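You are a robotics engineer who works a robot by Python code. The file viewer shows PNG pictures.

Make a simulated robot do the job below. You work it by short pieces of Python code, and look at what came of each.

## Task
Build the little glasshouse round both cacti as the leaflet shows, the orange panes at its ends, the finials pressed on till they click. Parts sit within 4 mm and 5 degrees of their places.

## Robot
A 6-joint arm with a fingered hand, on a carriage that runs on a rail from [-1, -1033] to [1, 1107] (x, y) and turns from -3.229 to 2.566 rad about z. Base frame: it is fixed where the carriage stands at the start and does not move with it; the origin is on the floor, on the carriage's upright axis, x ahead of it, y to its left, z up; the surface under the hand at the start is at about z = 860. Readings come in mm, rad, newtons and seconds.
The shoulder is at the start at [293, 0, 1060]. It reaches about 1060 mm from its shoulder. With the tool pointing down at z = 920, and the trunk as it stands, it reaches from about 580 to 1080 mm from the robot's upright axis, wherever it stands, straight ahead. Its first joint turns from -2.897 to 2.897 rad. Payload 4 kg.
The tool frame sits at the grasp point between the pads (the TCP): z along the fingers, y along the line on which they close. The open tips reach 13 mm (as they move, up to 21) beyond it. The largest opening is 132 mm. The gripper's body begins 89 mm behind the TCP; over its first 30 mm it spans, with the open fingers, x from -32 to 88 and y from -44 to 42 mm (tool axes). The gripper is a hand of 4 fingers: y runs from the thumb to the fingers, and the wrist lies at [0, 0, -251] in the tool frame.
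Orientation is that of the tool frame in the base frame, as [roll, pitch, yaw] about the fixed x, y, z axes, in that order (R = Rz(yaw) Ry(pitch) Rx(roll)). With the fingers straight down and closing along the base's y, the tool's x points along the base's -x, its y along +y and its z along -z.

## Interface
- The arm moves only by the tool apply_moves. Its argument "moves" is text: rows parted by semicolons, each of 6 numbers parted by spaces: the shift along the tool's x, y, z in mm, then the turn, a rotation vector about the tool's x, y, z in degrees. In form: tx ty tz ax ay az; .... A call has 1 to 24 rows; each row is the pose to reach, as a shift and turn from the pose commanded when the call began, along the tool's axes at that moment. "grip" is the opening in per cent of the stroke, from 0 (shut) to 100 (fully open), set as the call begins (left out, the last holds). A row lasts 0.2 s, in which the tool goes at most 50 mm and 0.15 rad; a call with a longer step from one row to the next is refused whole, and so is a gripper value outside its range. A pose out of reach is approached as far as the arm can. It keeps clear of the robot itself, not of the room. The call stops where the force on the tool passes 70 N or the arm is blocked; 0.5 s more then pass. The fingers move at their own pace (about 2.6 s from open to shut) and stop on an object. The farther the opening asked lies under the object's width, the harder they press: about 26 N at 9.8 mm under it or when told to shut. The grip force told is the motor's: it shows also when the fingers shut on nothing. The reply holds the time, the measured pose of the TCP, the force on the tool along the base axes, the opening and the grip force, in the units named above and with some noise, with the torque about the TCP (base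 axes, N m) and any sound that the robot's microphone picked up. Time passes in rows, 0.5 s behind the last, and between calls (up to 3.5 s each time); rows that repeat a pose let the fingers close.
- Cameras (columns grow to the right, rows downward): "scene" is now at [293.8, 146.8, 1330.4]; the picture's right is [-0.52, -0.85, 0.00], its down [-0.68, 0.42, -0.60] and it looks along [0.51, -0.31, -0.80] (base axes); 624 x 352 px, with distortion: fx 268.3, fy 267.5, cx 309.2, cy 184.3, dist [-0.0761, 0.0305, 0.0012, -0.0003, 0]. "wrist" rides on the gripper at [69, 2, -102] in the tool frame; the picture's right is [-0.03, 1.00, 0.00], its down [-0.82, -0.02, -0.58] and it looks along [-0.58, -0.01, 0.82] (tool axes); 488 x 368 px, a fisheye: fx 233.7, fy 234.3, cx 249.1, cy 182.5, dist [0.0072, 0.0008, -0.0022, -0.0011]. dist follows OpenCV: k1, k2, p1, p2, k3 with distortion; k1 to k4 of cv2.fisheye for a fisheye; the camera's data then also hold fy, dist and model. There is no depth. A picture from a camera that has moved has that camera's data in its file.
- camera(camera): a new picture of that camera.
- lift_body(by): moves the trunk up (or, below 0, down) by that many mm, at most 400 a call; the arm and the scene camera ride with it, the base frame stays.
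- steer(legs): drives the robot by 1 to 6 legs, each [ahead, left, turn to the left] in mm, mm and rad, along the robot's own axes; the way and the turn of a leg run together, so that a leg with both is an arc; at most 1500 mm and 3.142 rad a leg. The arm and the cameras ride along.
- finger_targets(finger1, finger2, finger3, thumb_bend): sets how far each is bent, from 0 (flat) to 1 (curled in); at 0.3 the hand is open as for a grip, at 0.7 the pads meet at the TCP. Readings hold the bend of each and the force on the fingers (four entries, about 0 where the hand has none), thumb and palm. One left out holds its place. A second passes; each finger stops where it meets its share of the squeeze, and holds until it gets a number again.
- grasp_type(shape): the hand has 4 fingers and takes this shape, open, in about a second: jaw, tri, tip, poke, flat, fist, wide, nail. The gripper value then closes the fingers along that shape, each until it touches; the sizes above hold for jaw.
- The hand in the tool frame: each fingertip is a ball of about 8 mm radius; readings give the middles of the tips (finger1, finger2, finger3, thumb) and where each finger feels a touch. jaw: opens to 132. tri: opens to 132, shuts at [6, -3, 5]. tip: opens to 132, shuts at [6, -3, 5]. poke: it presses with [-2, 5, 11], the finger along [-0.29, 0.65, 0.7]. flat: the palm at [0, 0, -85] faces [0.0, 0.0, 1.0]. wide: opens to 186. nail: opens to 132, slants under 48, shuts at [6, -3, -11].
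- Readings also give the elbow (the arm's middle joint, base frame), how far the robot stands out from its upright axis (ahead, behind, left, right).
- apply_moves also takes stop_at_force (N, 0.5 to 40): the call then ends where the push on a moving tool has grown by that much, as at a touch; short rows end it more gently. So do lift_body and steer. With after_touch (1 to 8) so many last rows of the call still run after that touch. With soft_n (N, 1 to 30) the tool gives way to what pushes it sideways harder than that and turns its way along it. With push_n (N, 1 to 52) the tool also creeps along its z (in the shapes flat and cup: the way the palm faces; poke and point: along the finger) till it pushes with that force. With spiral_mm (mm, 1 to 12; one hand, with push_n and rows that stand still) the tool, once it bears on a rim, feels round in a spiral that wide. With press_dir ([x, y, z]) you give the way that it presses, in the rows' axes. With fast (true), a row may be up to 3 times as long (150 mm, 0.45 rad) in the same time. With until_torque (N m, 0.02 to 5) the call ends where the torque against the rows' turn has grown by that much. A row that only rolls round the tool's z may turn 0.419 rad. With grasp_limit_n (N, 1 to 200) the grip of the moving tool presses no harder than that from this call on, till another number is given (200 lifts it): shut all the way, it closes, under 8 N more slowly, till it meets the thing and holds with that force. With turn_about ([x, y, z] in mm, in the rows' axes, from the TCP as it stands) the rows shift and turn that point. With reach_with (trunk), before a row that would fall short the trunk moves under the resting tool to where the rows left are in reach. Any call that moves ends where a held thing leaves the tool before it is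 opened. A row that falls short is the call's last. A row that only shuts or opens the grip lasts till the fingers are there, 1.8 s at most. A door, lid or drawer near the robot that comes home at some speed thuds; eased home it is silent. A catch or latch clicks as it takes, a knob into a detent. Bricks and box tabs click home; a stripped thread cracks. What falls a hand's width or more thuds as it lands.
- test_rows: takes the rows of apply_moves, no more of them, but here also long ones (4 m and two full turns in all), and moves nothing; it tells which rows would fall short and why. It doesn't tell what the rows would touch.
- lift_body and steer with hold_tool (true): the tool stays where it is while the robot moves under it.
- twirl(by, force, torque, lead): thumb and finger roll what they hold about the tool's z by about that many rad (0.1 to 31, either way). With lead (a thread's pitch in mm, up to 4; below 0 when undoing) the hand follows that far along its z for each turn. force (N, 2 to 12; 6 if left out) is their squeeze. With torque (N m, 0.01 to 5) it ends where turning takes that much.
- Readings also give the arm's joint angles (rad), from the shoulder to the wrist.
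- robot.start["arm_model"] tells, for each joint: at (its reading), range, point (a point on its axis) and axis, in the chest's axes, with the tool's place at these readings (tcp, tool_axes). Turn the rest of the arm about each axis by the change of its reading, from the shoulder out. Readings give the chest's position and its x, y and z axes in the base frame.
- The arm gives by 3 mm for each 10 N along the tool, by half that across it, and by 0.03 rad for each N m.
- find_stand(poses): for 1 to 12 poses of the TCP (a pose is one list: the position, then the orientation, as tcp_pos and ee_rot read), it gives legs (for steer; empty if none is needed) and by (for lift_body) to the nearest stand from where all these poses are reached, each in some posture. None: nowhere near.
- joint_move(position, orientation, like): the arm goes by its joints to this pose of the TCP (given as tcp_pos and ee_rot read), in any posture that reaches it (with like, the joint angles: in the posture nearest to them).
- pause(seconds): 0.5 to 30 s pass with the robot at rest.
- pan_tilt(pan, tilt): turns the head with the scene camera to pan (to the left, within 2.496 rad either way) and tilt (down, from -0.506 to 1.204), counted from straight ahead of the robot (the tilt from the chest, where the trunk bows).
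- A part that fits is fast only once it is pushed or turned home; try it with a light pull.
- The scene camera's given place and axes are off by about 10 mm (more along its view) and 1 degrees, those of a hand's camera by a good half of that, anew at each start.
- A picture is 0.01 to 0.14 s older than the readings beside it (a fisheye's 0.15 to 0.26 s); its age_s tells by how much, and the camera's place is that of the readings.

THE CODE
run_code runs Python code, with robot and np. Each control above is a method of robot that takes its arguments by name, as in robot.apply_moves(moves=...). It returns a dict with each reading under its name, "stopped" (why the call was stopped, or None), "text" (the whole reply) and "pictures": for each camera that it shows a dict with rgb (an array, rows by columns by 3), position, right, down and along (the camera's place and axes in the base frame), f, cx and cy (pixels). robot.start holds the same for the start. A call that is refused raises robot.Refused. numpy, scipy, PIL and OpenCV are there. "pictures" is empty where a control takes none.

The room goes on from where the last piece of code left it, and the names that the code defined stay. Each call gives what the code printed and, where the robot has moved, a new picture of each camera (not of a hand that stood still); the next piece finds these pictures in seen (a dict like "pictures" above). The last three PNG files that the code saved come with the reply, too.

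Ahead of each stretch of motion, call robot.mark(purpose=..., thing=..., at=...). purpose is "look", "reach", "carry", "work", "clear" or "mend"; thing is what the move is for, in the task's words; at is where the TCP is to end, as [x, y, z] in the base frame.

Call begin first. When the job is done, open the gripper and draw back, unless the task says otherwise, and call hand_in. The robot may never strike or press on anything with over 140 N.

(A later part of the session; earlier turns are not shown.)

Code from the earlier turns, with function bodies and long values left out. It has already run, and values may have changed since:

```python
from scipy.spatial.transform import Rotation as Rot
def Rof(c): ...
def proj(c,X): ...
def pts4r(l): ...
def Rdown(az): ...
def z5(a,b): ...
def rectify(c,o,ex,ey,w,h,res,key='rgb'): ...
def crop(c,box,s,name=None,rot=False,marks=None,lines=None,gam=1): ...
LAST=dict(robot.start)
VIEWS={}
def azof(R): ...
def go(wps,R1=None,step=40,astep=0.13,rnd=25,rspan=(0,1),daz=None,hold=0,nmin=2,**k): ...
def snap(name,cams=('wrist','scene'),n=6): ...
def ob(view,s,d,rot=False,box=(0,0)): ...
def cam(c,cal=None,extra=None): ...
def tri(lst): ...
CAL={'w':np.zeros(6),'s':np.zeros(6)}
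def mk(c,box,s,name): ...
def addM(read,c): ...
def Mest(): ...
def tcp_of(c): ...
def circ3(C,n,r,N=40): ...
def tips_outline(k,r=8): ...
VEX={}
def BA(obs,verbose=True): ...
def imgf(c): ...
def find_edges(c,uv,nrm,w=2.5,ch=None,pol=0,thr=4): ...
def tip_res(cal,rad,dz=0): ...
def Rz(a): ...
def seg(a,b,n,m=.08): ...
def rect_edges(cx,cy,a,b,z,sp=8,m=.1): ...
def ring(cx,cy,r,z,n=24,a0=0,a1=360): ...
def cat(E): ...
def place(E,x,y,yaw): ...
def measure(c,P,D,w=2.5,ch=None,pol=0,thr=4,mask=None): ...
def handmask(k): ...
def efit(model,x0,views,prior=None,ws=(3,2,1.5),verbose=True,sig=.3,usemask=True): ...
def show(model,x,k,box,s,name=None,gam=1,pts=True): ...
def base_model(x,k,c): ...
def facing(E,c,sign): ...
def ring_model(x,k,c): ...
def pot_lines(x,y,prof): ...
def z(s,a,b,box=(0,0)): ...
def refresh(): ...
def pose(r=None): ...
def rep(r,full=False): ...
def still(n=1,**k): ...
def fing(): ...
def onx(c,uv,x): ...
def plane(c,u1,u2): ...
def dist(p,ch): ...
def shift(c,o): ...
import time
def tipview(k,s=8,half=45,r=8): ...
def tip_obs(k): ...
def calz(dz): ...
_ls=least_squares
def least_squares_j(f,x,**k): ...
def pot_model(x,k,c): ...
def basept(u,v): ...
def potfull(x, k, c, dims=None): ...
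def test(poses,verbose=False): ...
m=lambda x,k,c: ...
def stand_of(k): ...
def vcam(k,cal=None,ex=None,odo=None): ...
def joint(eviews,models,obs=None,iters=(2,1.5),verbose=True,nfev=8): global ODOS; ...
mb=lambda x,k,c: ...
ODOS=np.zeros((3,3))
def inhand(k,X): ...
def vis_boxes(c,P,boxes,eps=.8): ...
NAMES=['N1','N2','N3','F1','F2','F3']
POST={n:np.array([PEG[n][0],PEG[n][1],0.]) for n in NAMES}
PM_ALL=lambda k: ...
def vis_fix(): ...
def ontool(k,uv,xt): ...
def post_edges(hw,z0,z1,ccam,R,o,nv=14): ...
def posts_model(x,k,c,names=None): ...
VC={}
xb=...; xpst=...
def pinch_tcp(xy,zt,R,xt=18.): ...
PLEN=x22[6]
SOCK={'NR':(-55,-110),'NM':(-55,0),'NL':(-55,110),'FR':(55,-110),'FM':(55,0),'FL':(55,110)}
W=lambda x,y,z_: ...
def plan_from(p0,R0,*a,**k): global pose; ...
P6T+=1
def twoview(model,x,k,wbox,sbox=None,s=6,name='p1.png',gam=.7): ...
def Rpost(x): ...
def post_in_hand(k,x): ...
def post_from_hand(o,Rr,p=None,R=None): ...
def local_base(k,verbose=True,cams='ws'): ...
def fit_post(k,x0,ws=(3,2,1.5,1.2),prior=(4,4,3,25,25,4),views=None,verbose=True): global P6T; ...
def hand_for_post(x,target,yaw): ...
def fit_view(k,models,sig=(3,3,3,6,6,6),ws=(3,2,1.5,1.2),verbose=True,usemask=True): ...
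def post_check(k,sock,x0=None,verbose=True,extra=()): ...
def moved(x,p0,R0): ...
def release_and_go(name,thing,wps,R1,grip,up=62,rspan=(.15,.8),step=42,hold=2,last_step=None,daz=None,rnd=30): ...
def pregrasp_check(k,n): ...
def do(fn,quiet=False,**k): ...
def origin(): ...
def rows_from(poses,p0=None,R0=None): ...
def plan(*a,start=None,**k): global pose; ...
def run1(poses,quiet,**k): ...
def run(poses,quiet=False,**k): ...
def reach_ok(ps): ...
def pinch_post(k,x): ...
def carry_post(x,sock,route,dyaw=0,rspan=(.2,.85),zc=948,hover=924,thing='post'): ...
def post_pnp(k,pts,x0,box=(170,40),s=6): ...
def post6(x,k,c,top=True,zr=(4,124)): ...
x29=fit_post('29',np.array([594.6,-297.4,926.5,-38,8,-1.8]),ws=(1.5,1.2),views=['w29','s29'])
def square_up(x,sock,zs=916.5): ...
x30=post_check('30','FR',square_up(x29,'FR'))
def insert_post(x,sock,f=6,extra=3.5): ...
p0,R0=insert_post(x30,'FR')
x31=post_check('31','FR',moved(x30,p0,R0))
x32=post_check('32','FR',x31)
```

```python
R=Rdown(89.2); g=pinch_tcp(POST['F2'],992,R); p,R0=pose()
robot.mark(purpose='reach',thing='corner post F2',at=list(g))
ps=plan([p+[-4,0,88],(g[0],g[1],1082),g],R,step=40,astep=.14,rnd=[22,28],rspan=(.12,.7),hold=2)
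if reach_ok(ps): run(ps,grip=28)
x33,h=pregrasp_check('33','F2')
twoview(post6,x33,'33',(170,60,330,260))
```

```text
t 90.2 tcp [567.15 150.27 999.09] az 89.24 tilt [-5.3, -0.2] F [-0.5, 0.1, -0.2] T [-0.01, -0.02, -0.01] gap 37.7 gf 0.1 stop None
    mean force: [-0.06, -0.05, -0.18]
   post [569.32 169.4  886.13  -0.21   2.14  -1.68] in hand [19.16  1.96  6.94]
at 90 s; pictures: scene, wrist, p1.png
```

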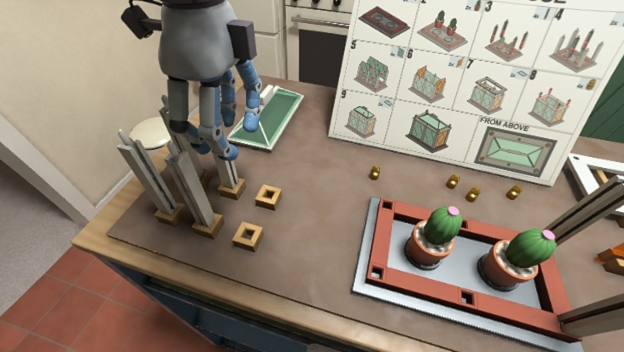

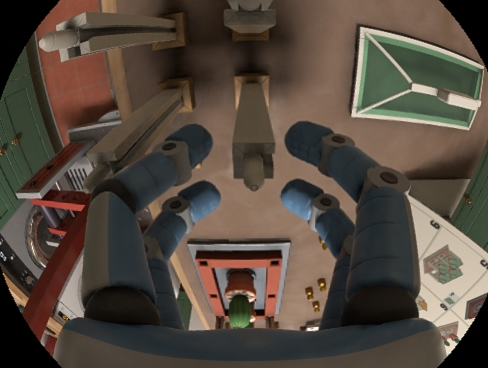

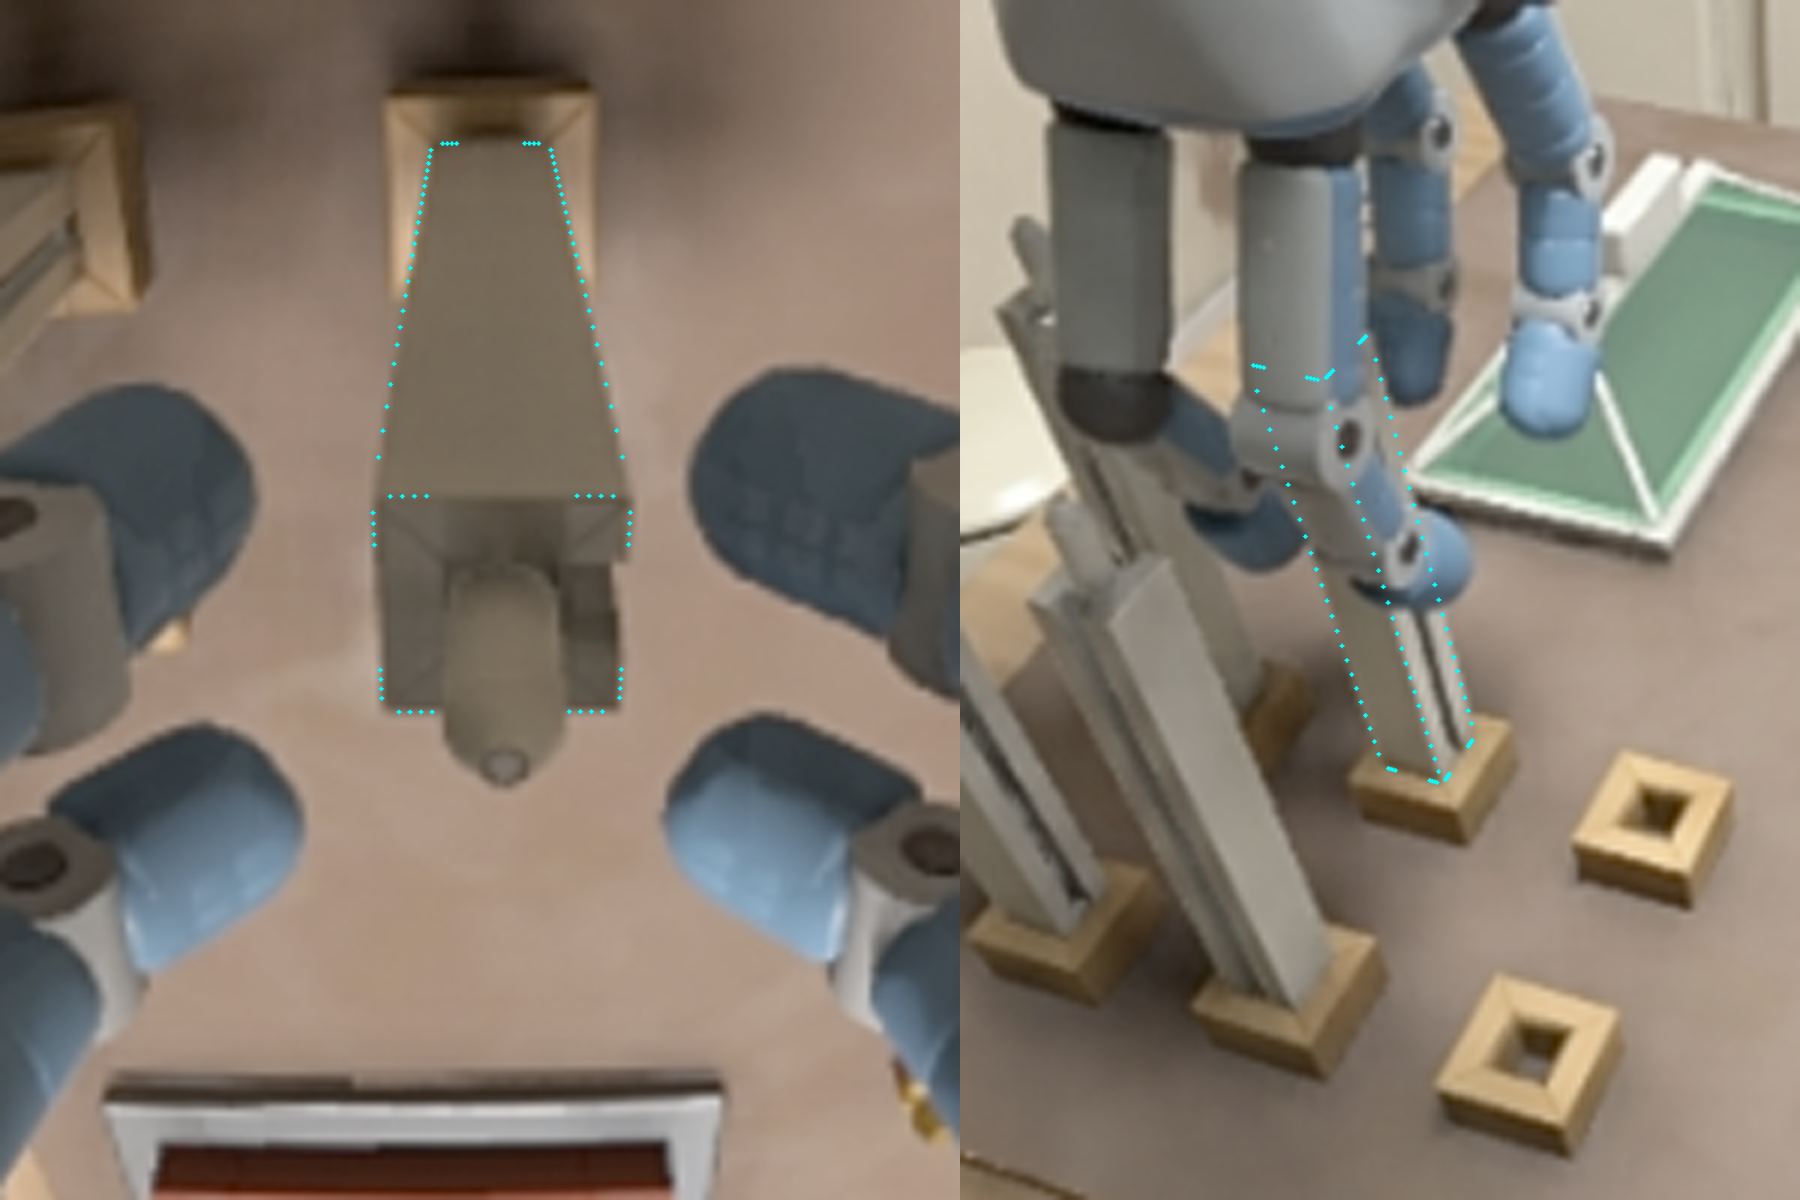

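```python
def pinch_post(k,x,h,f=11):
    p,R=pose(); e=np.array([h[0]-18,h[1],0])
    if np.linalg.norm(e)>1.2: r=run([(p+R@e,R)]*9,grip=0,grasp_limit_n=f)
    else: r=still(4,grip=0,grasp_limit_n=f)
    if LAST['finger_force']<.8*f: r=still(2)
    fing(); snap(k)
    t=np.array(LAST['fingertips']); p,R=pose()
    x=fit_post(k,x+[0,0,1.2,0,0,0],prior=(3,3,2,25,15,4),ws=(4,3,2,1.5,1.2),verbose=False); print('   post',x); return x
x34=pinch_post('34',x33,h)
twoview(post6,x34,'34',(170,60,330,260))
```

```text
t 92.5 tcp [568.99 150.66 999.06] az 89.27 tilt [-3.4, -1.5] F [0.1, -0.2, 1.5] T [0.02, -0.03, 0.0] gap 7.8 gf 9.8 stop None
    mean force: [0.08, -0.05, -0.07]
    touch: [[18.9, 10.9, 4.7], -, -, [17.8, -7.4, 4.7]]
   tips [[17.4, 18.1, 5.3], [-18.6, 6.9, 5.5], [-18.0, -5.6, 5.8], [17.8, -13.3, 5.6]] ff [1.4, 0.1, 0.0, 0.0, 1.3, 0.0] bend [0.64, 0.7, 0.71, 0.66]
   post [569.8  168.35 886.88  12.98   1.38  -0.27]
at 92 s; pictures: scene, wrist, p1.png
```

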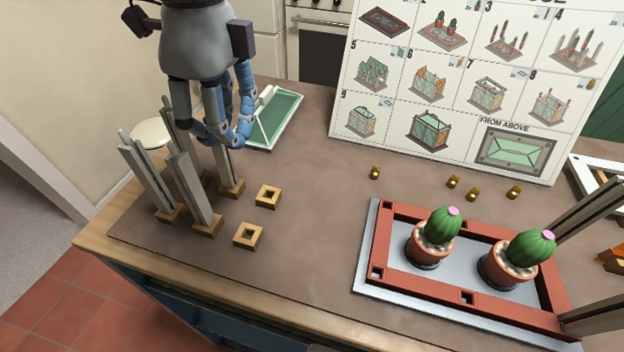

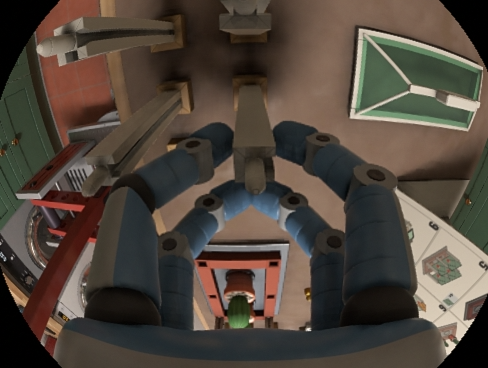

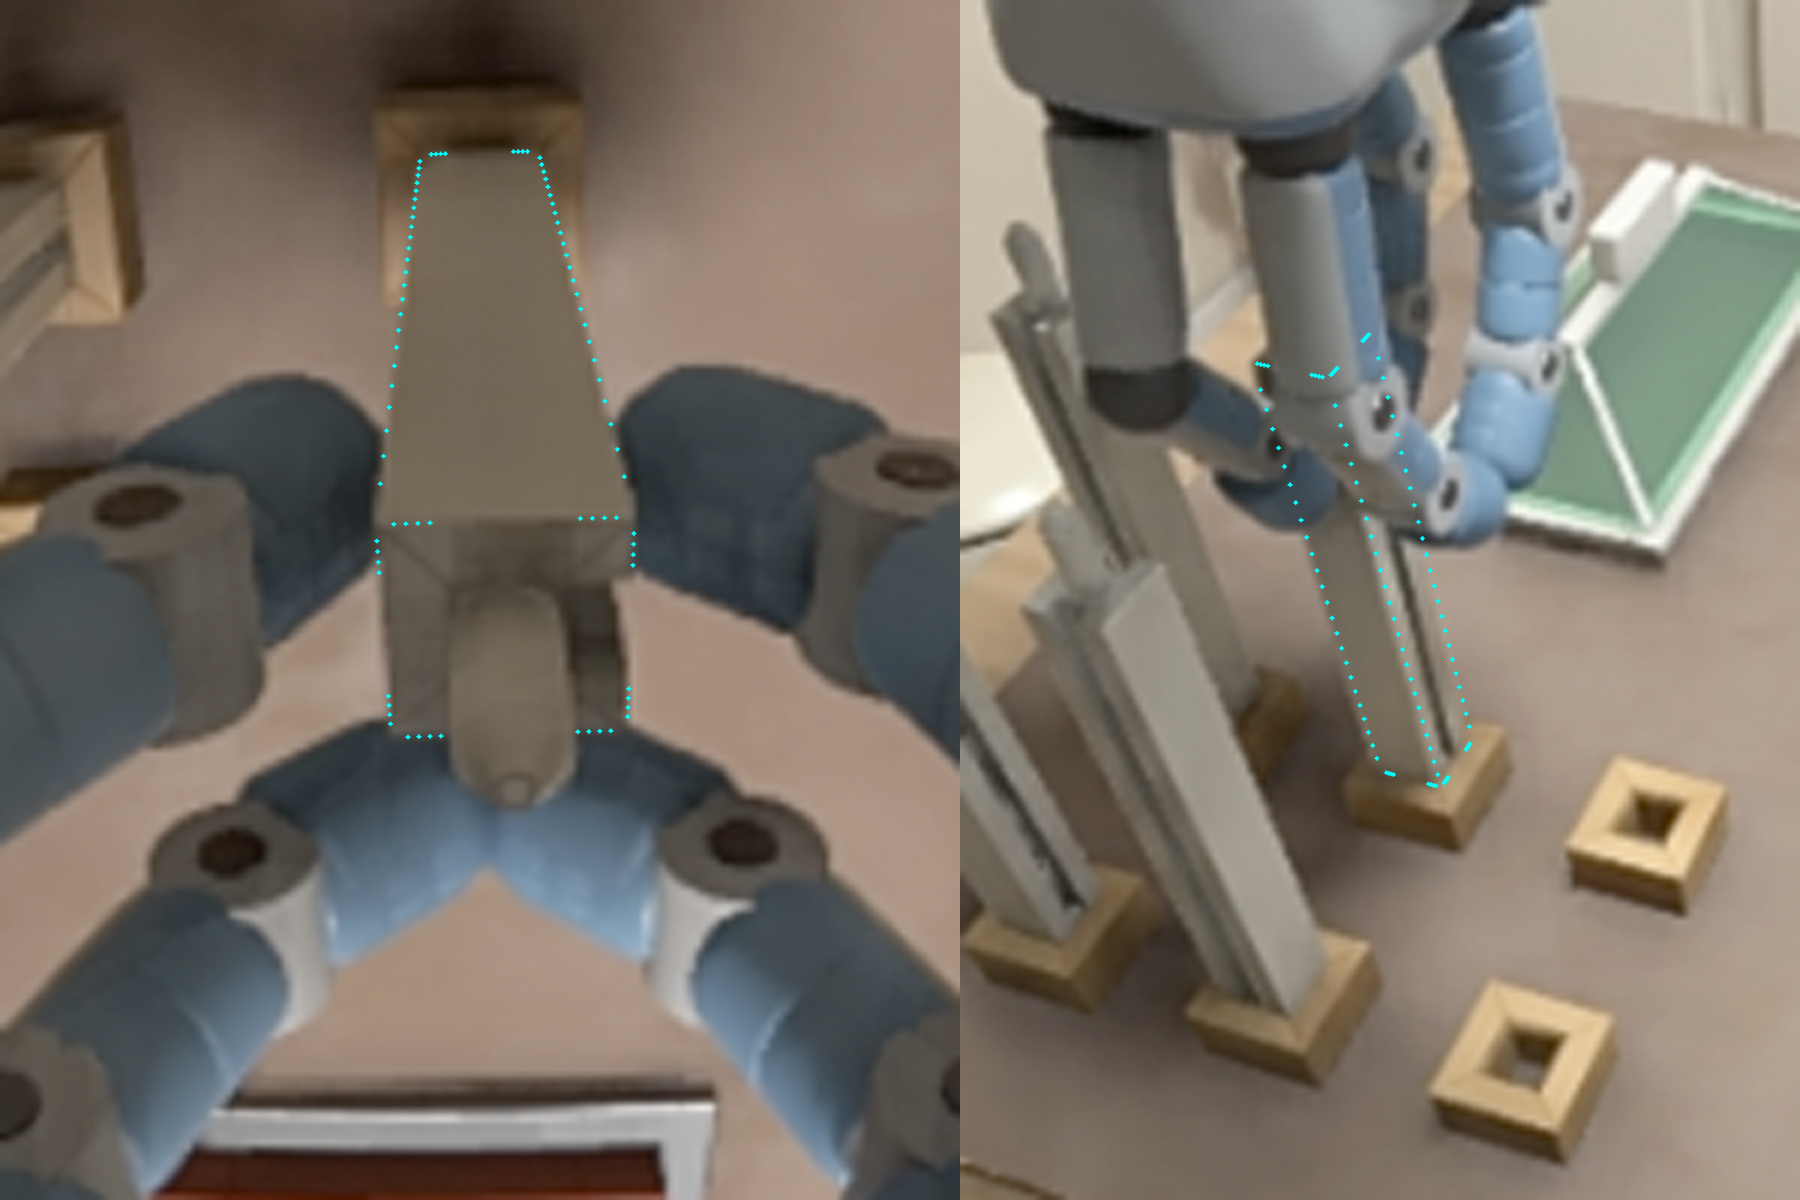

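```python
r=still(2); fing()
if LAST['finger forces'][0]>5:
    snap('35'); x35=fit_post('35',x34+[0,0,1,0,0,0],prior=(3,3,2,25,15,4),ws=(4,3,2,1.5,1.2),verbose=False); print(x35)
    xg=carry_post(x35,'FL',[(585,90)],dyaw=-90,rspan=(.22,.9),thing='corner post F2')
    x36=post_check('36','FL',xg)
    twoview(post6,x36,'36',(170,40,330,240))
```

```text
t 93.0 tcp [568.98 150.67 998.96] az 89.27 tilt [-3.6, -1.6] F [0.2, -0.6, -0.3] T [-0.03, 0.03, -0.01] gap 7.7 gf 10.8 stop None
    mean force: [0.03, -0.07, -0.08]
    touch: [[19.4, 10.5, 4.9], -, -, [19.2, -7.3, 5.3]]
   tips [[18.1, 16.8, 4.7], [-17.4, 5.4, 4.8], [-17.9, -4.9, 5.9], [17.8, -12.3, 4.8]] ff [9.0, 0.0, 0.1, 0.0, 8.8, 0.1] bend [0.65, 0.71, 0.71, 0.67]
[570.64 168.62 887.66   4.15   1.94   1.03]
rows 21
t 97.5 tcp [ 578.58  -73.39 1033.87] az 357.70 tilt [0.8, 0.5] F [-0.9, -0.6, -0.5] T [0.03, -0.01, -0.04] gap 7.7 gf 10.9 stop None
    mean force: [-0.46, -0.05, -0.61]
    touch: [[18.5, 10.9, 5.5], -, -, [19.5, -7.6, 4.8]]
   tips [[18.4, 16.7, 4.2], [-17.4, 5.4, 4.8], [-17.9, -4.9, 5.9], [17.8, -12.3, 4.8]] ff [9.2, 0.0, 0.1, 0.0, 8.8, 0.1] bend [0.65, 0.71, 0.71, 0.67]
view w36 dpos [-5.13 -0.95  1.71] drot [  7.17 -13.21   6.39] sd [0.91 1.19 0.53 4.27 2.91 1.75] n 99 med 0.12
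   post [594.17 -76.19 917.93  -1.15  -4.1  -89.22] tip err [-2.31 -0.55] tip z above rim 5.7
at 97 s; pictures: scene, wrist, p1.png
```

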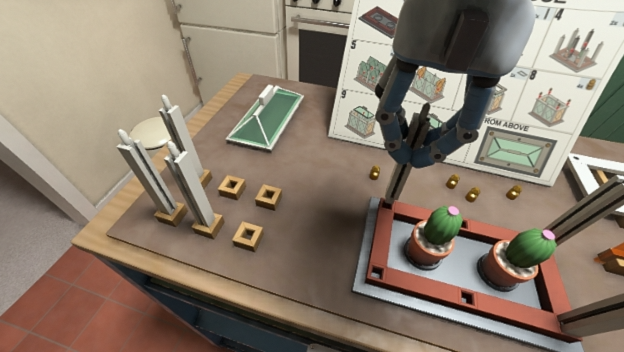

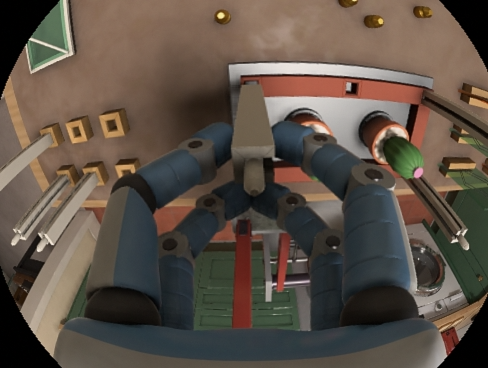

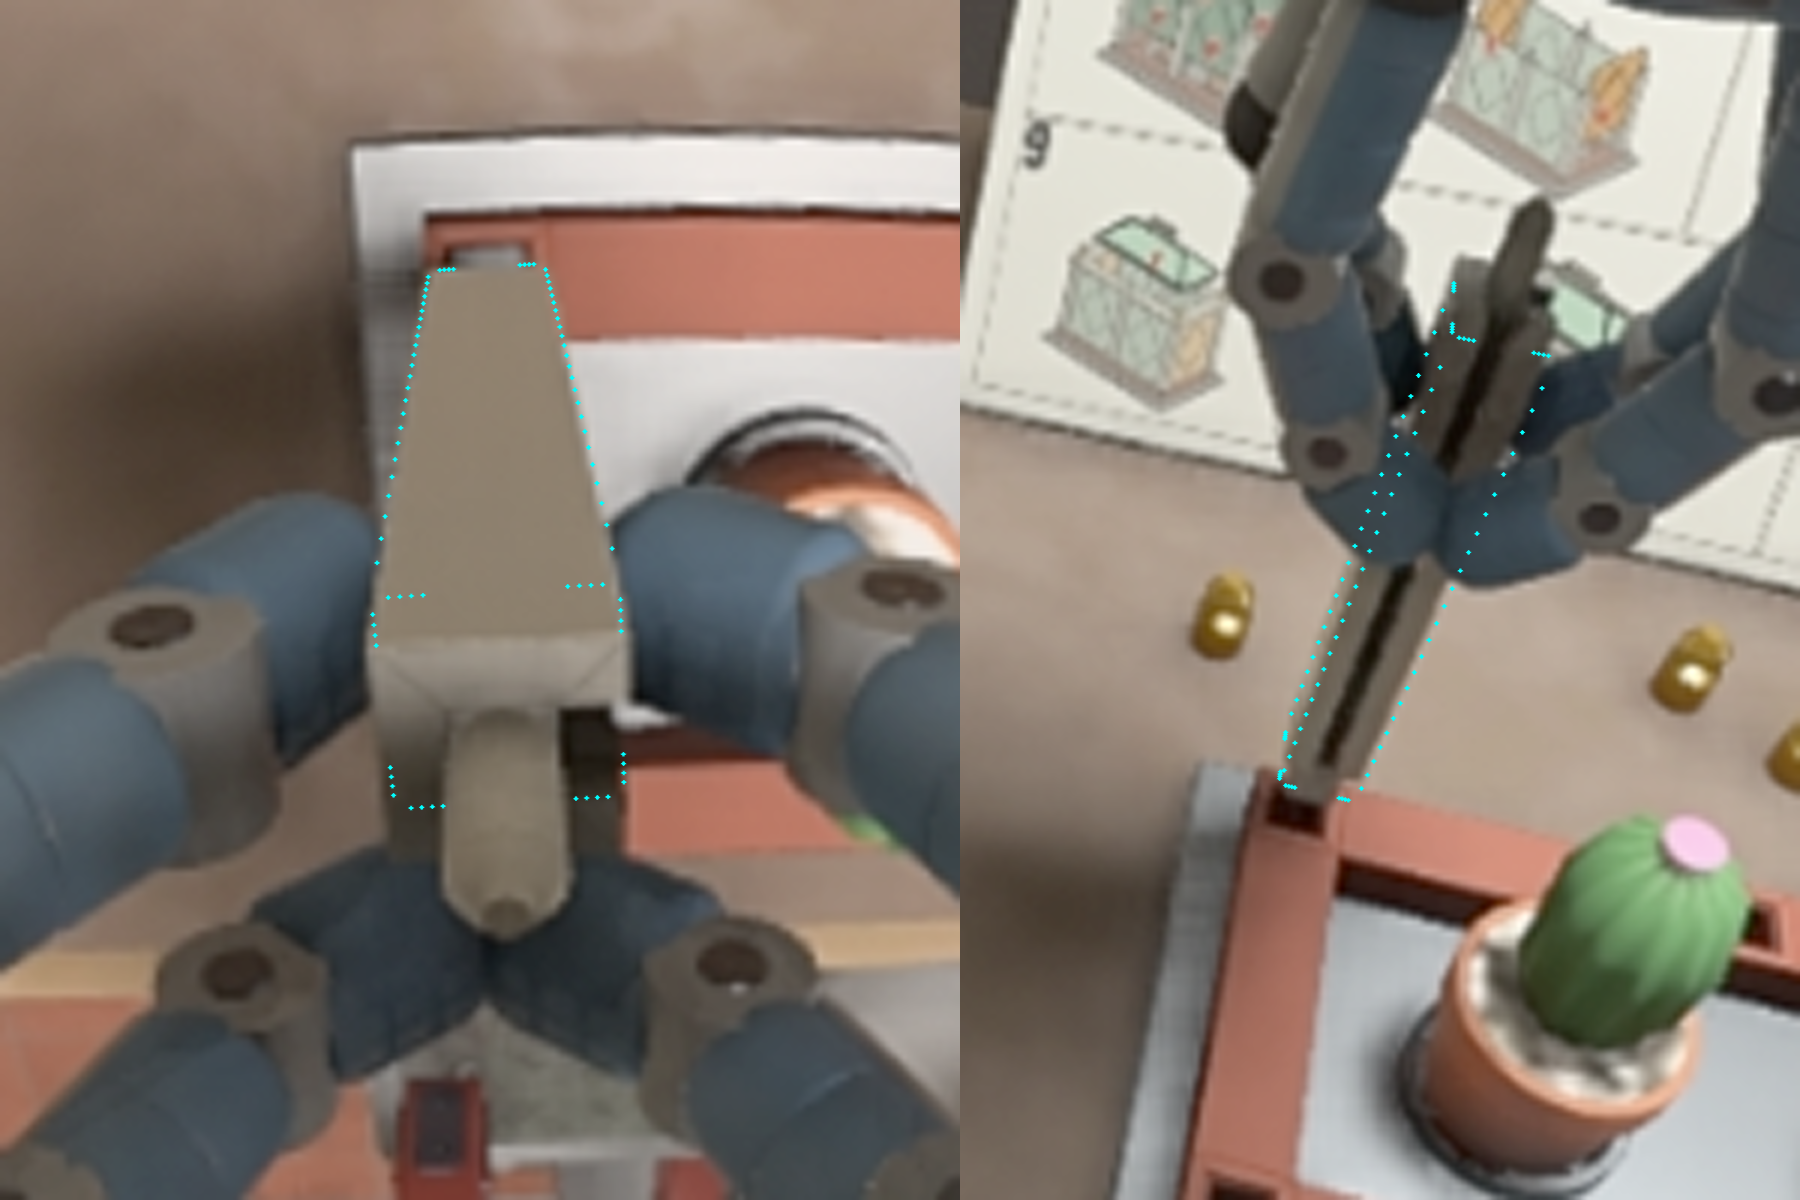

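```python
INT={'w':np.zeros(5),'s':np.zeros(5)}
def cam(c,cal=None,extra=None):
    if isinstance(c,str): c=VIEWS[c]
    t='w' if c['model']=='fisheye' else 's'
    x=(cal or CAL)[t]; q=(cal or {}).get('i'+t,INT[t])
    if extra is not None: x=x+extra
    R=Rof(c); R2=R@Rot.from_rotvec(x[3:]/1000).as_matrix(); d=dict(c)
    d['position']=c['position']+R@x[:3]; d['right'],d['down'],d['along']=R2.T
    d['f']=c['f']*(1+q[0]/1000); d['fy']=c['fy']*(1+(q[0]+q[1])/1000); d['cx']=c['cx']+q[2]; d['cy']=c['cy']+q[3]
    dd=np.array(c['dist'],float); dd[0]+=q[4]/1000; d['dist']=dd
    return d
def collect(views,models,w=1.5):
    D={}
    for k in views:
        c=vcam(k); L=[]
        for j,(fn,x,vs) in enumerate(models):
            if k not in vs: continue
            q=[measure(c,P,Dd,w=w,mask=handmask(k),**o) for P,Dd,o in fn(x,k,c)]
            L.append((j,c,[np.concatenate([a[i] for a in q]) for i in range(3)]))
        D[k]=L
    return D
good=['w0','w6','w8','w9','w13','w19','w20','w22','w23','w25','w26','w27','w28','w30','w32','w33','w34','w36','w18','w3']
for k in good:
    if k not in ('w0','w13'): VEX[k]=fit_view(k,[(base_model,xb)],ws=(4,3,2,1.5),verbose=False)
sv=['s1','s3','s5','s6','s9','s12','s16','s19','s27']
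VC={}
PRES={'w27':NAMES[:3]+NAMES[4:],'w28':NAMES[1:3]+NAMES[4:]}
pv=['s1','s3','s12','s16','w6','w13','w20']
DAT=collect(good+sv,[(base_model,xb,[k for k in good+sv if k not in('w13',)]),(posts_model,xpst,pv)])
def calib(free_int=True,sigv=(.15,.4),verbose=True):
    views=list(DAT); nv=len(views); Mt,Mr=Mest()
    x=np.r_[CAL['w'],CAL['s'],INT['w'],INT['s'],ODOS.ravel(),xb[:14],xpst,np.zeros(6*nv)]; i0=31+14+len(xpst); cache={}; rc={}
    sg=np.array([np.repeat({'w3':(.7,1),'s3':(.7,.7),'w18':(.5,.7)}.get(v,sigv),3) for v in views]); x00=x.copy()
    rob=lambda r:np.sign(r)*np.sqrt(np.log1p((r/.8)**2))*.8
    def f(x,split=False):
        res=[]; cal={'w':x[:6],'s':x[6:12],'iw':x[12:17],'is':x[17:22]}; xs=[np.r_[x[31:45],xb[14:]],x[45:i0]]
        for i,k in enumerate(views):
            s=stand_of(k); t=k[0]; ck=(k,cal[t].tobytes(),cal['i'+t].tobytes(),x[i0+6*i:i0+6+6*i].tobytes(),x[22+3*s:25+3*s].tobytes() if s<3 else 0)
            if ck not in cache: cache[ck]=vcam(k,cal,x[i0+6*i:i0+6+6*i],x[22:31].reshape(3,3))
            for j,c0,(e,n,ok) in DAT[k]:
                key=(j,k,xs[j].tobytes())
                if key not in cache: cache[key]=np.concatenate([q[0] for q in (base_model,posts_model)[j](xs[j],k,c0)])[ok]
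                if (ck,key) not in rc: rc[ck,key]=rob(((proj(cache[ck],cache[key])-e[ok])*n[ok]).sum(1)/.5)
                res.append(rc[ck,key])
        if split: return np.concatenate(res),x[i0:].reshape(-1,6)/sg
        isg=np.array([10,3,3,3,10]*2)*(1 if free_int else 1e-3)
        return np.concatenate(res+[(x[i0:].reshape(-1,6)/sg).ravel(),x[:3]/4,x[3:6]/8,x[6:9]/8,x[9:12]/15,x[12:22]/isg,x[22:31]/5,[((Mt+Mr@x[:3])[2]+104.8)/.3],(x[31:i0]-x00[31:i0])/5])
    s=_ls(f,x,max_nfev=12,x_scale='jac'); x=s.x; sd=np.sqrt(np.diag(np.linalg.pinv(s.jac.T@s.jac))); a,b=f(x,True)
    print('cost',s.cost,'edge',.5*(a**2).sum(),'view',.5*(b**2).sum(),len(a))
    print('w',x[:6],'tool',Mt+Mr@x[:3]); print('s',x[6:12]); print('int',x[12:22],sd[12:22]); print('odo',x[22:31]); print('base',x[31:45])
    print({v:x[i0+6*i:i0+6+6*i].round(1).tolist() for i,v in enumerate(views) if v[0]=='w'})
    return x,views,i0
t0=time.time(); cA=calib(False); print(time.time()-t0); cB=calib(True)
```

```text
cost 900.2530147327058 edge 777.8348609813783 view 118.69950769742894 6310
w [-1.07  1.39 -3.38  5.1   5.59 -3.78] tool [  70.06    0.53 -104.85]
s [  9.97   2.99   1.69  -8.82  22.72 -10.86]
int [-0.  0.  0.  0. -0.  0.  0. -0. -0.  0.] [0.01 0.   0.   0.   0.01 0.01 0.   0.   0.   0.01]
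odo [-0.37  0.79 -1.76  0.56  0.66 -1.39 -0.72  0.02 -0.68]
base [ 541.83 -185.65   -0.2    78.58  133.32  877.07   66.08  121.01  895.78   43.71   98.65   54.71  109.58    6.68]
{'w0': [0.1, -0.2, -0.1, 0.5, 0.0, 0.3], 'w6': [-0.0, 0.1, 0.1, -0.4, -0.1, -0.0], 'w8': [-0.0, 0.0, -0.1, -0.0, -0.1, 0.0], 'w9': [-0.1, -0.0, -0.1, 0.2, -0.3, 0.0], 'w13': [-0.1, -0.0, -0.0, 0.0, -0.2, 0.1], 'w19': [0.7, 0.3, -0.1, -0.5, 1.3, 0.4], 'w20': [0.8, -0.1, 0.1, -0.0, 2.7, -1.1], 'w22': [-0.0, -0.2, 0.0, 0.4, -0.1, 0.1], 'w23': [-0.0, -0.2, 0.0, 0.5, -0.1, 0.1], 'w25': [-0.3, -0.2, 0.1, 0.2, -0.5, -0.4], 'w26': [0.3, 0.1, 0.1, -0.2, 0.4, 0.3], 'w27': [-0.2, -0.2, 0.0, 0.4, -0.6, 0.2], 'w28': [-0.2, -0.2, 0.1, 0.5, -0.6, 0.2], 'w30': [0.0, 0.0, -0.1, 0.1, 0.0, 0.1], 'w32': [-0.5, 0.2, -0.1, -0.2, -0.8, -0.5], 'w33': [-0.0, 0.3, -0.2, -1.0, -0.1, -0.0], 'w34': [-0.2, -0.1, -0.0, 0.1, -0.7, 0.3], 'w36': [-0.0, 0.2, 0.2, -0.5, -0.1, -0.1], 'w18': [-0.1, -0.3, -0.0, 0.0, -0.3, 0.4], 'w3': [0.5, 0.2, -0.1, 0.2, 0.2, 0.3]}
19.126317977905273
cost 872.6694529102765 edge 750.9500469516549 view 117.37982496632247 6310
w [-1.01  1.49 -3.34 -4.82  6.79 -3.75] tool [  69.96    0.59 -104.87]
s [  9.38   2.97   0.93  -9.99  21.84 -10.45]
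int [-0.84  2.43  0.25  2.42 -1.92  1.74  0.31 -0.73  0.24  1.17] [0.98 0.6  0.39 0.47 0.94 1.11 0.75 0.22 0.49 0.71]
odo [-0.05  0.53 -0.55  0.66  0.62 -1.19 -0.66 -0.01 -0.57]
base [ 541.93 -185.73   -0.21   78.64  133.28  876.93   66.15  120.97  895.55   43.74   98.6    54.74  109.53    6.68]
{'w0': [0.1, -0.2, -0.1, 0.5, 0.0, 0.3], 'w6': [-0.0, 0.2, 0.0, -0.4, -0.2, 0.0], 'w8': [0.0, 0.1, 0.1, -0.1, 0.0, -0.1], 'w9': [-0.1, -0.1, -0.1, 0.3, -0.3, 0.0], 'w13': [-0.1, 0.0, -0.0, -0.0, -0.2, 0.1], 'w19': [0.7, 0.3, -0.1, -0.5, 1.2, 0.5], 'w20': [0.7, -0.1, 0.0, -0.0, 2.7, -1.1], 'w22': [-0.0, -0.1, 0.0, 0.4, -0.1, 0.0], 'w23': [-0.0, -0.2, 0.0, 0.5, -0.1, 0.1], 'w25': [-0.3, -0.2, 0.1, 0.2, -0.5, -0.4], 'w26': [0.3, 0.1, 0.1, -0.2, 0.3, 0.3], 'w27': [-0.2, -0.2, 0.0, 0.4, -0.7, 0.2], 'w28': [-0.2, -0.2, 0.1, 0.5, -0.6, 0.2], 'w30': [0.1, -0.0, -0.1, 0.1, 0.0, 0.1], 'w32': [-0.5, 0.2, -0.1, -0.1, -0.8, -0.5], 'w33': [-0.0, 0.3, -0.2, -1.0, -0.1, -0.0], 'w34': [-0.2, -0.0, -0.0, 0.0, -0.7, 0.3], 'w36': [-0.0, 0.2, 0.2, -0.4, -0.2, -0.1], 'w18': [-0.1, -0.3, 0.1, 0.1, -0.4, 0.5], 'w3': [0.4, 0.0, -0.1, 0.0, 0.7, -0.7]}
at 97 s; pictures: none, as the robot has not moved
```

```python
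x_,views_,i0_=cA
CAL['w']=x_[:6].copy(); CAL['s']=x_[6:12].copy(); ODOS=x_[22:31].reshape(3,3).copy(); xb=np.r_[x_[31:45],xb[14:]]; xpst=x_[45:i0_].copy()
for k in list(VEX):
    if k not in ('w1','w2','w11','w12'): VEX.pop(k)
VEX.update(zip(views_,x_[i0_:].reshape(-1,6)))
for i,n in enumerate(NAMES): POST[n]=xpst[3*i:3*i+3].copy()
print(POST)
for k in ('s16','s27','s33','s36'): print(k,efit(mb,xb[:3],[k],prior=[3]*3,ws=(2,1.5,1.2),verbose=False)-xb[:3])
def corr_of(k):
    c0=cam(k); c1=vcam(k); C=Rof(c1)@Rof(c0).T; return C,c1['position']-C@c0['position']
def xf(x,C,t):
    Rw=C@Rpost(x); yaw=np.degrees(np.arctan2(Rw[1,0],Rw[0,0])); return np.r_[C@x[:3]+t,Rw[:2,2]*1000,yaw]
def post_check(k,sock,x0,raw=True,extra=(),dosnap=True):
    if dosnap: snap(k)
    VEX['w'+k]=fit_view('w'+k,[(base_model,xb)]+list(extra),sig=(1.5,1.5,1.5,3,3,3))
    if raw: x0=xf(x0,*corr_of('w'+k))
    x=fit_post(k,x0,verbose=False); s=basept(*SOCK[sock]); tip=x[:3]-Rpost(x)@[0,0,16]
    print('   post',x,'tip err',tip[:2]-s,'tip z above rim %.1f'%(tip[2]-xb[8]),'moved by fit',(x-x0).round(1))
    return x
x36=post_check('36','FL',xg,dosnap=False)
xs=fit_post('36',x36,views=['s36'],prior=(1,1,1,5,5,1),ws=(2,1.5,1.2))
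twoview(post6,x36,'36',(170,40,330,240))
```

```text
{'N1': array([494.72, 104.28,  -0.69]), 'N2': array([495.19, 169.35,  -1.08]), 'N3': array([495.7 , 234.4 ,  -1.22]), 'F1': array([569.83, 103.69,  -1.5 ]), 'F2': array([570.07, 168.93,  -2.52]), 'F3': array([570.38, 233.98,  -2.36])}
s16 [ 0.01 -0.07 -0.03]
s27 [ 0.01  0.03 -0.  ]
s33 [ 0.12  0.06 -0.01]
s36 [ 0.14  0.09 -0.01]
view w36 dpos [-4.1  -1.12  1.43] drot [  5.92 -11.16   7.46] sd [0.79 1.19 0.5  4.36 2.47 1.65] n 99 med 0.13
   post [596.17 -76.36 924.1  -14.65  -2.6  -89.85] tip err [-0.81 -0.47] tip z above rim 12.3 moved by fit [ 1.1 -0.3  0.6 -3.1  4.4  0.3]
fit [596.16 -76.12 923.61 -13.8    6.67 -91.26] 
 sd [0.65 0.17 0.71 4.11 1.78 0.61] n 78 med px 0.16
at 97 s; pictures: p1.png
```

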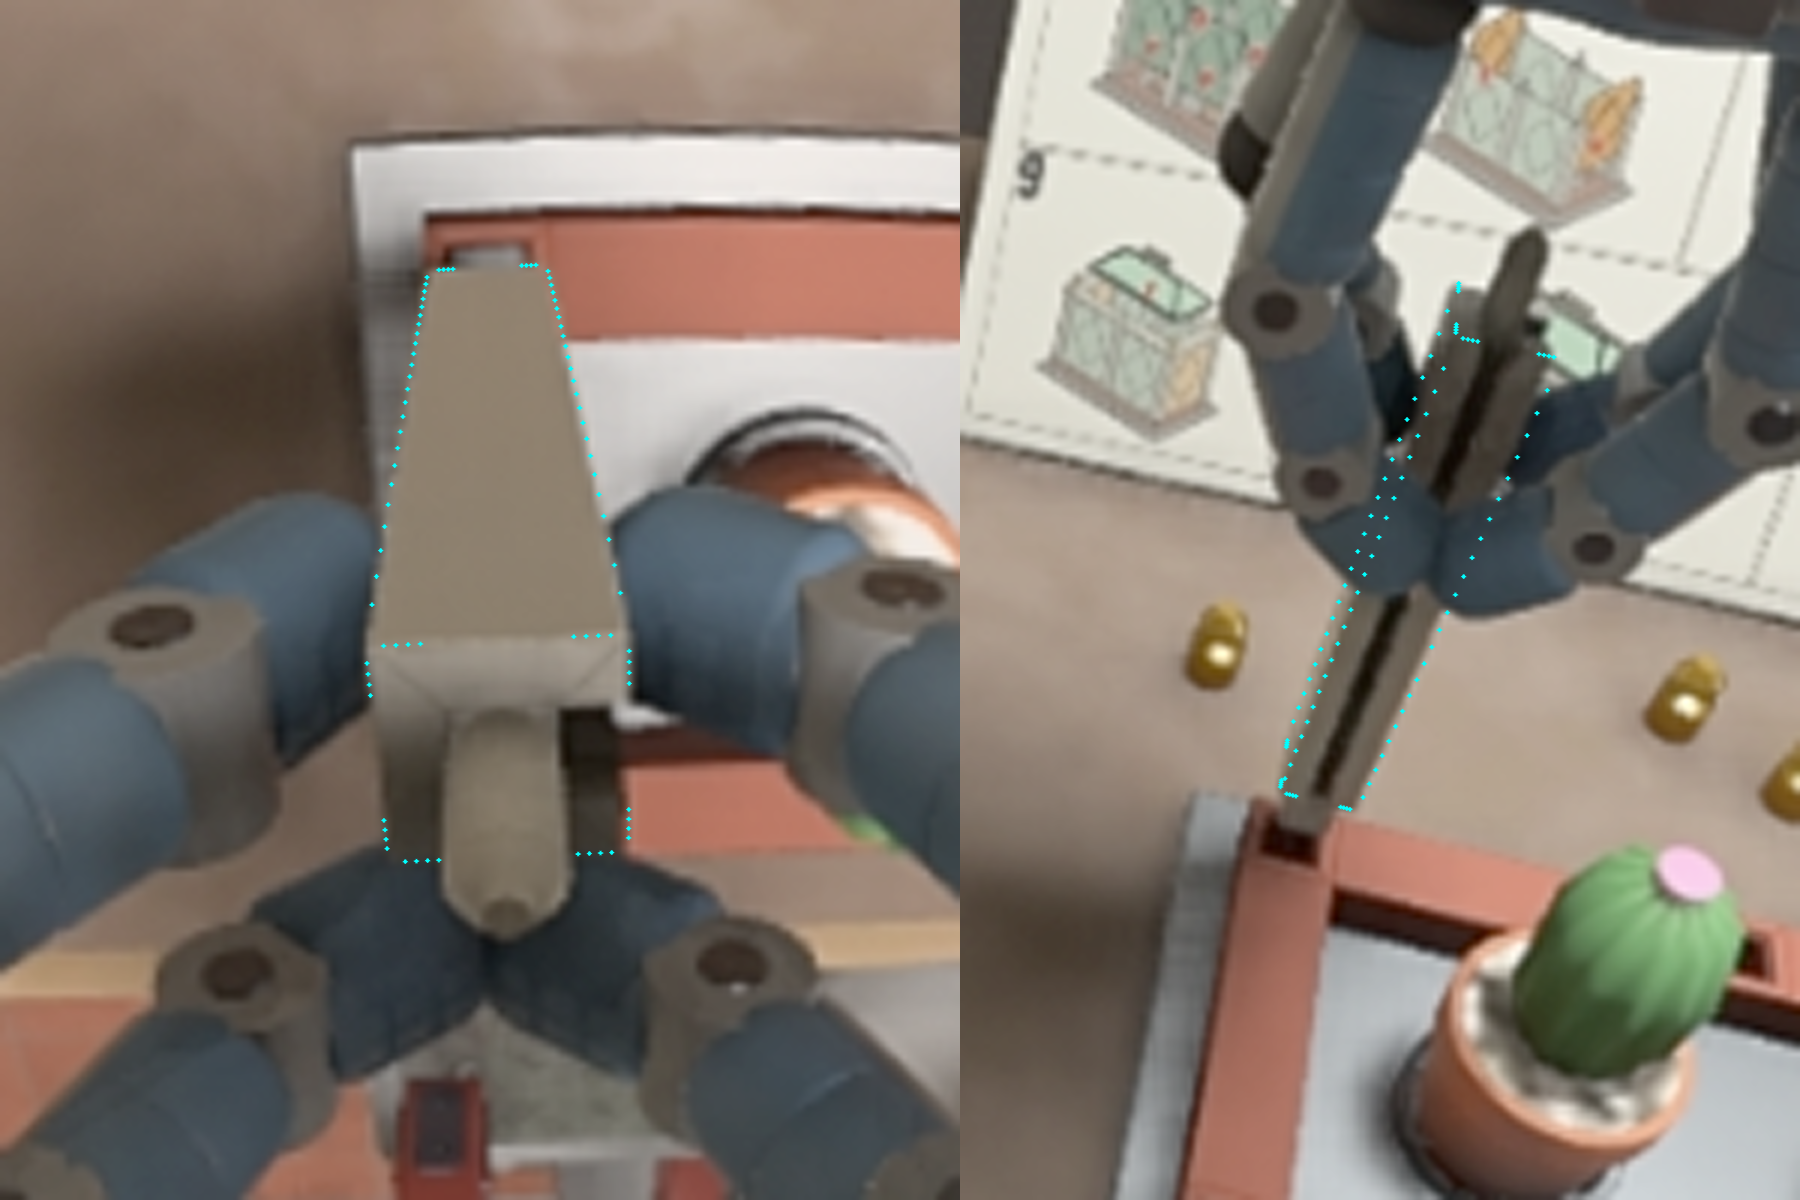

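```python
def fit_view(k,models,sig=(1.5,1.5,1.5,3,3,3),ws=(3,2,1.5,1.2),verbose=True,usemask=True,spx=1.0):
    e=np.zeros(6)
    for w in ws:
        c=vcam(k,ex=e); PP=[];EE=[];NN=[]
        for fn,x in models:
            for P,D,o in fn(x,k,c):
                ee,n,ok=measure(c,P,D,w=w,mask=handmask(k) if usemask else None,**o); PP.append(P[ok]);EE.append(ee[ok]);NN.append(n[ok])
        P=np.concatenate(PP);ee=np.concatenate(EE);n=np.concatenate(NN)
        rob=lambda r:np.sign(r)*np.sqrt(np.log1p((r/.5)**2))*.5/spx
        s=_ls(lambda e:np.r_[rob(((proj(vcam(k,ex=e),P)-ee)*n).sum(1)),e/np.array(sig)],e); e=s.x
    if verbose:
        c0=vcam(k,ex=np.zeros(6)); print('   view',k,'dpos',Rof(c0)@e[:3],'drot',Rof(c0)@e[3:],'n',len(P),'med %.2f'%(spx*np.median(np.abs(s.fun[:-6]))))
    return e
def insert_post(x,sock,f=6,extra=3.5):
    p,R=pose(); s=basept(*SOCK[sock]); tip=x[:3]-Rpost(x)@[0,0,16]; d=np.r_[s-tip[:2],0]; dz=x[2]-xb[8]
    robot.mark(purpose='work',thing='post into its socket',at=list(p+d-[0,0,dz]))
    z1=max(1.5,min(4.5,dz-16-4))
    zs=np.r_[z1,np.linspace(z1,dz+extra,int(np.ceil((dz+extra-z1)/4.5))+1)[1:]]
    r=run([(p+d-[0,0,q],R) for q in zs],stop_at_force=f)
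    print('   went down %.1f of %.1f'%(p[2]-pose()[0][2],dz)); return p,R
x36=post_check('36','FL',xg,dosnap=False)
p0,R0=insert_post(x36,'FL'); fing()
x37=post_check('37','FL',moved(x36,p0,R0),raw=False)
twoview(post6,x37,'37',(170,40,330,240))
```

```text
view w36 dpos [-0.88  0.01 -0.14] drot [1.14 0.36 3.26] n 101 med 0.22
   post [596.91 -76.07 923.09  -3.12   2.21 -90.08] tip err [-0.26 -0.26] tip z above rim 11.3 moved by fit [ 1.1 -0.3  0.6 -3.   4.4  0.3]
t 99.6 tcp [ 580.06  -73.06 1007.73] az 357.75 tilt [2.5, 0.1] F [-0.5, 0.1, 1.9] T [-0.01, -0.04, 0.04] gap 8.0 gf 10.8 stop stopped in row 7: the force on the tool changed by as much as was asked; the commanded pose now lies on the row's line, as far along as the tool got
    touch: [[18.9, 11.0, 4.3], -, -, [19.5, -6.9, 4.9]]
    stopped in row 7: the force on the tool changed by as much as was asked; the commanded pose now lies on the row's line, as far along as the tool got
   went down 26.1 of 27.3
   tips [[18.4, 16.7, 4.2], [-17.4, 5.4, 4.8], [-17.9, -4.9, 5.9], [17.8, -12.3, 4.8]] ff [10.6, 0.1, 0.0, 0.0, 9.7, 0.0] bend [0.66, 0.71, 0.71, 0.66]
   view w37 dpos [-2.19  0.24 -0.87] drot [ 1.39  0.64 -1.39] n 94 med 0.21
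   post [598.94 -76.2  896.43 -18.51  11.96 -90.71] tip err [ 2.01 -0.55] tip z above rim -15.3 moved by fit [  0.3  -0.4  -0.6 -13.6   9.4  -0.7]
at 100 s; pictures: scene, wrist, p1.png
```

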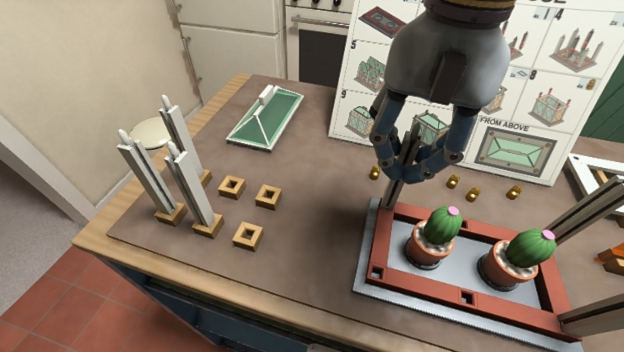

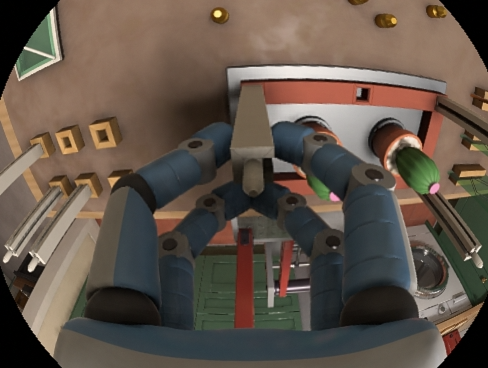

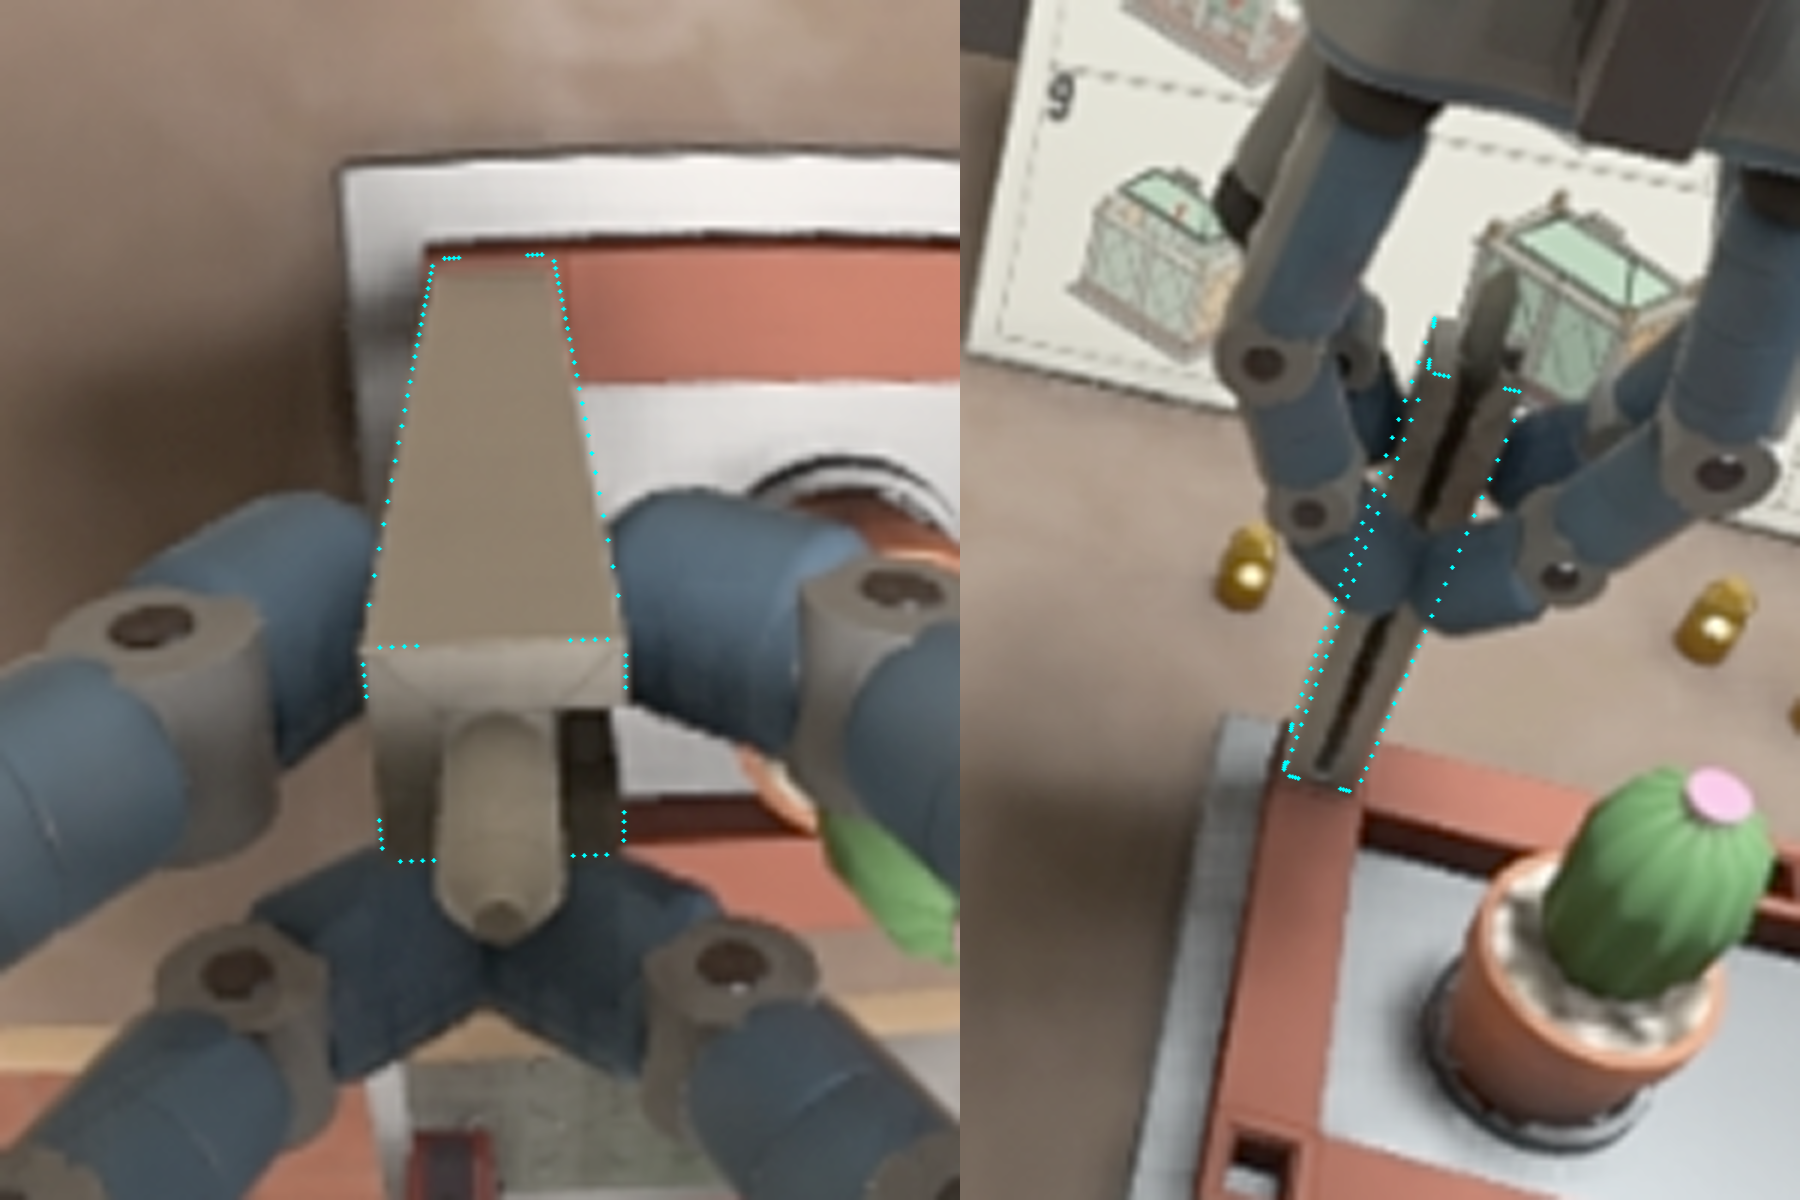

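```python
R=Rdown(89.0); g=pinch_tcp(POST['N3'],992,R)
r=release_and_go('corner post F2','corner post N3',[(570,-50,1088),(g[0],g[1],1082),g],R,28,rspan=(.03,.72),up=62)
x38,h=pregrasp_check('38','N3')
twoview(post6,x38,'38',(170,60,330,260))
```

```text
t 105.4 tcp [494.44 216.99 998.59] az 89.22 tilt [-1.5, -0.2] F [-0.4, -0.2, -0.7] T [0.01, 0.01, 0.03] gap 37.9 gf 0.0 stop None
    mean force: [0.28, 0.25, -0.52]
   post [495.58 234.73 887.81  -0.16   1.57  -0.74] in hand [17.76  0.9   4.77]
at 105 s; pictures: scene, wrist, p1.png
```

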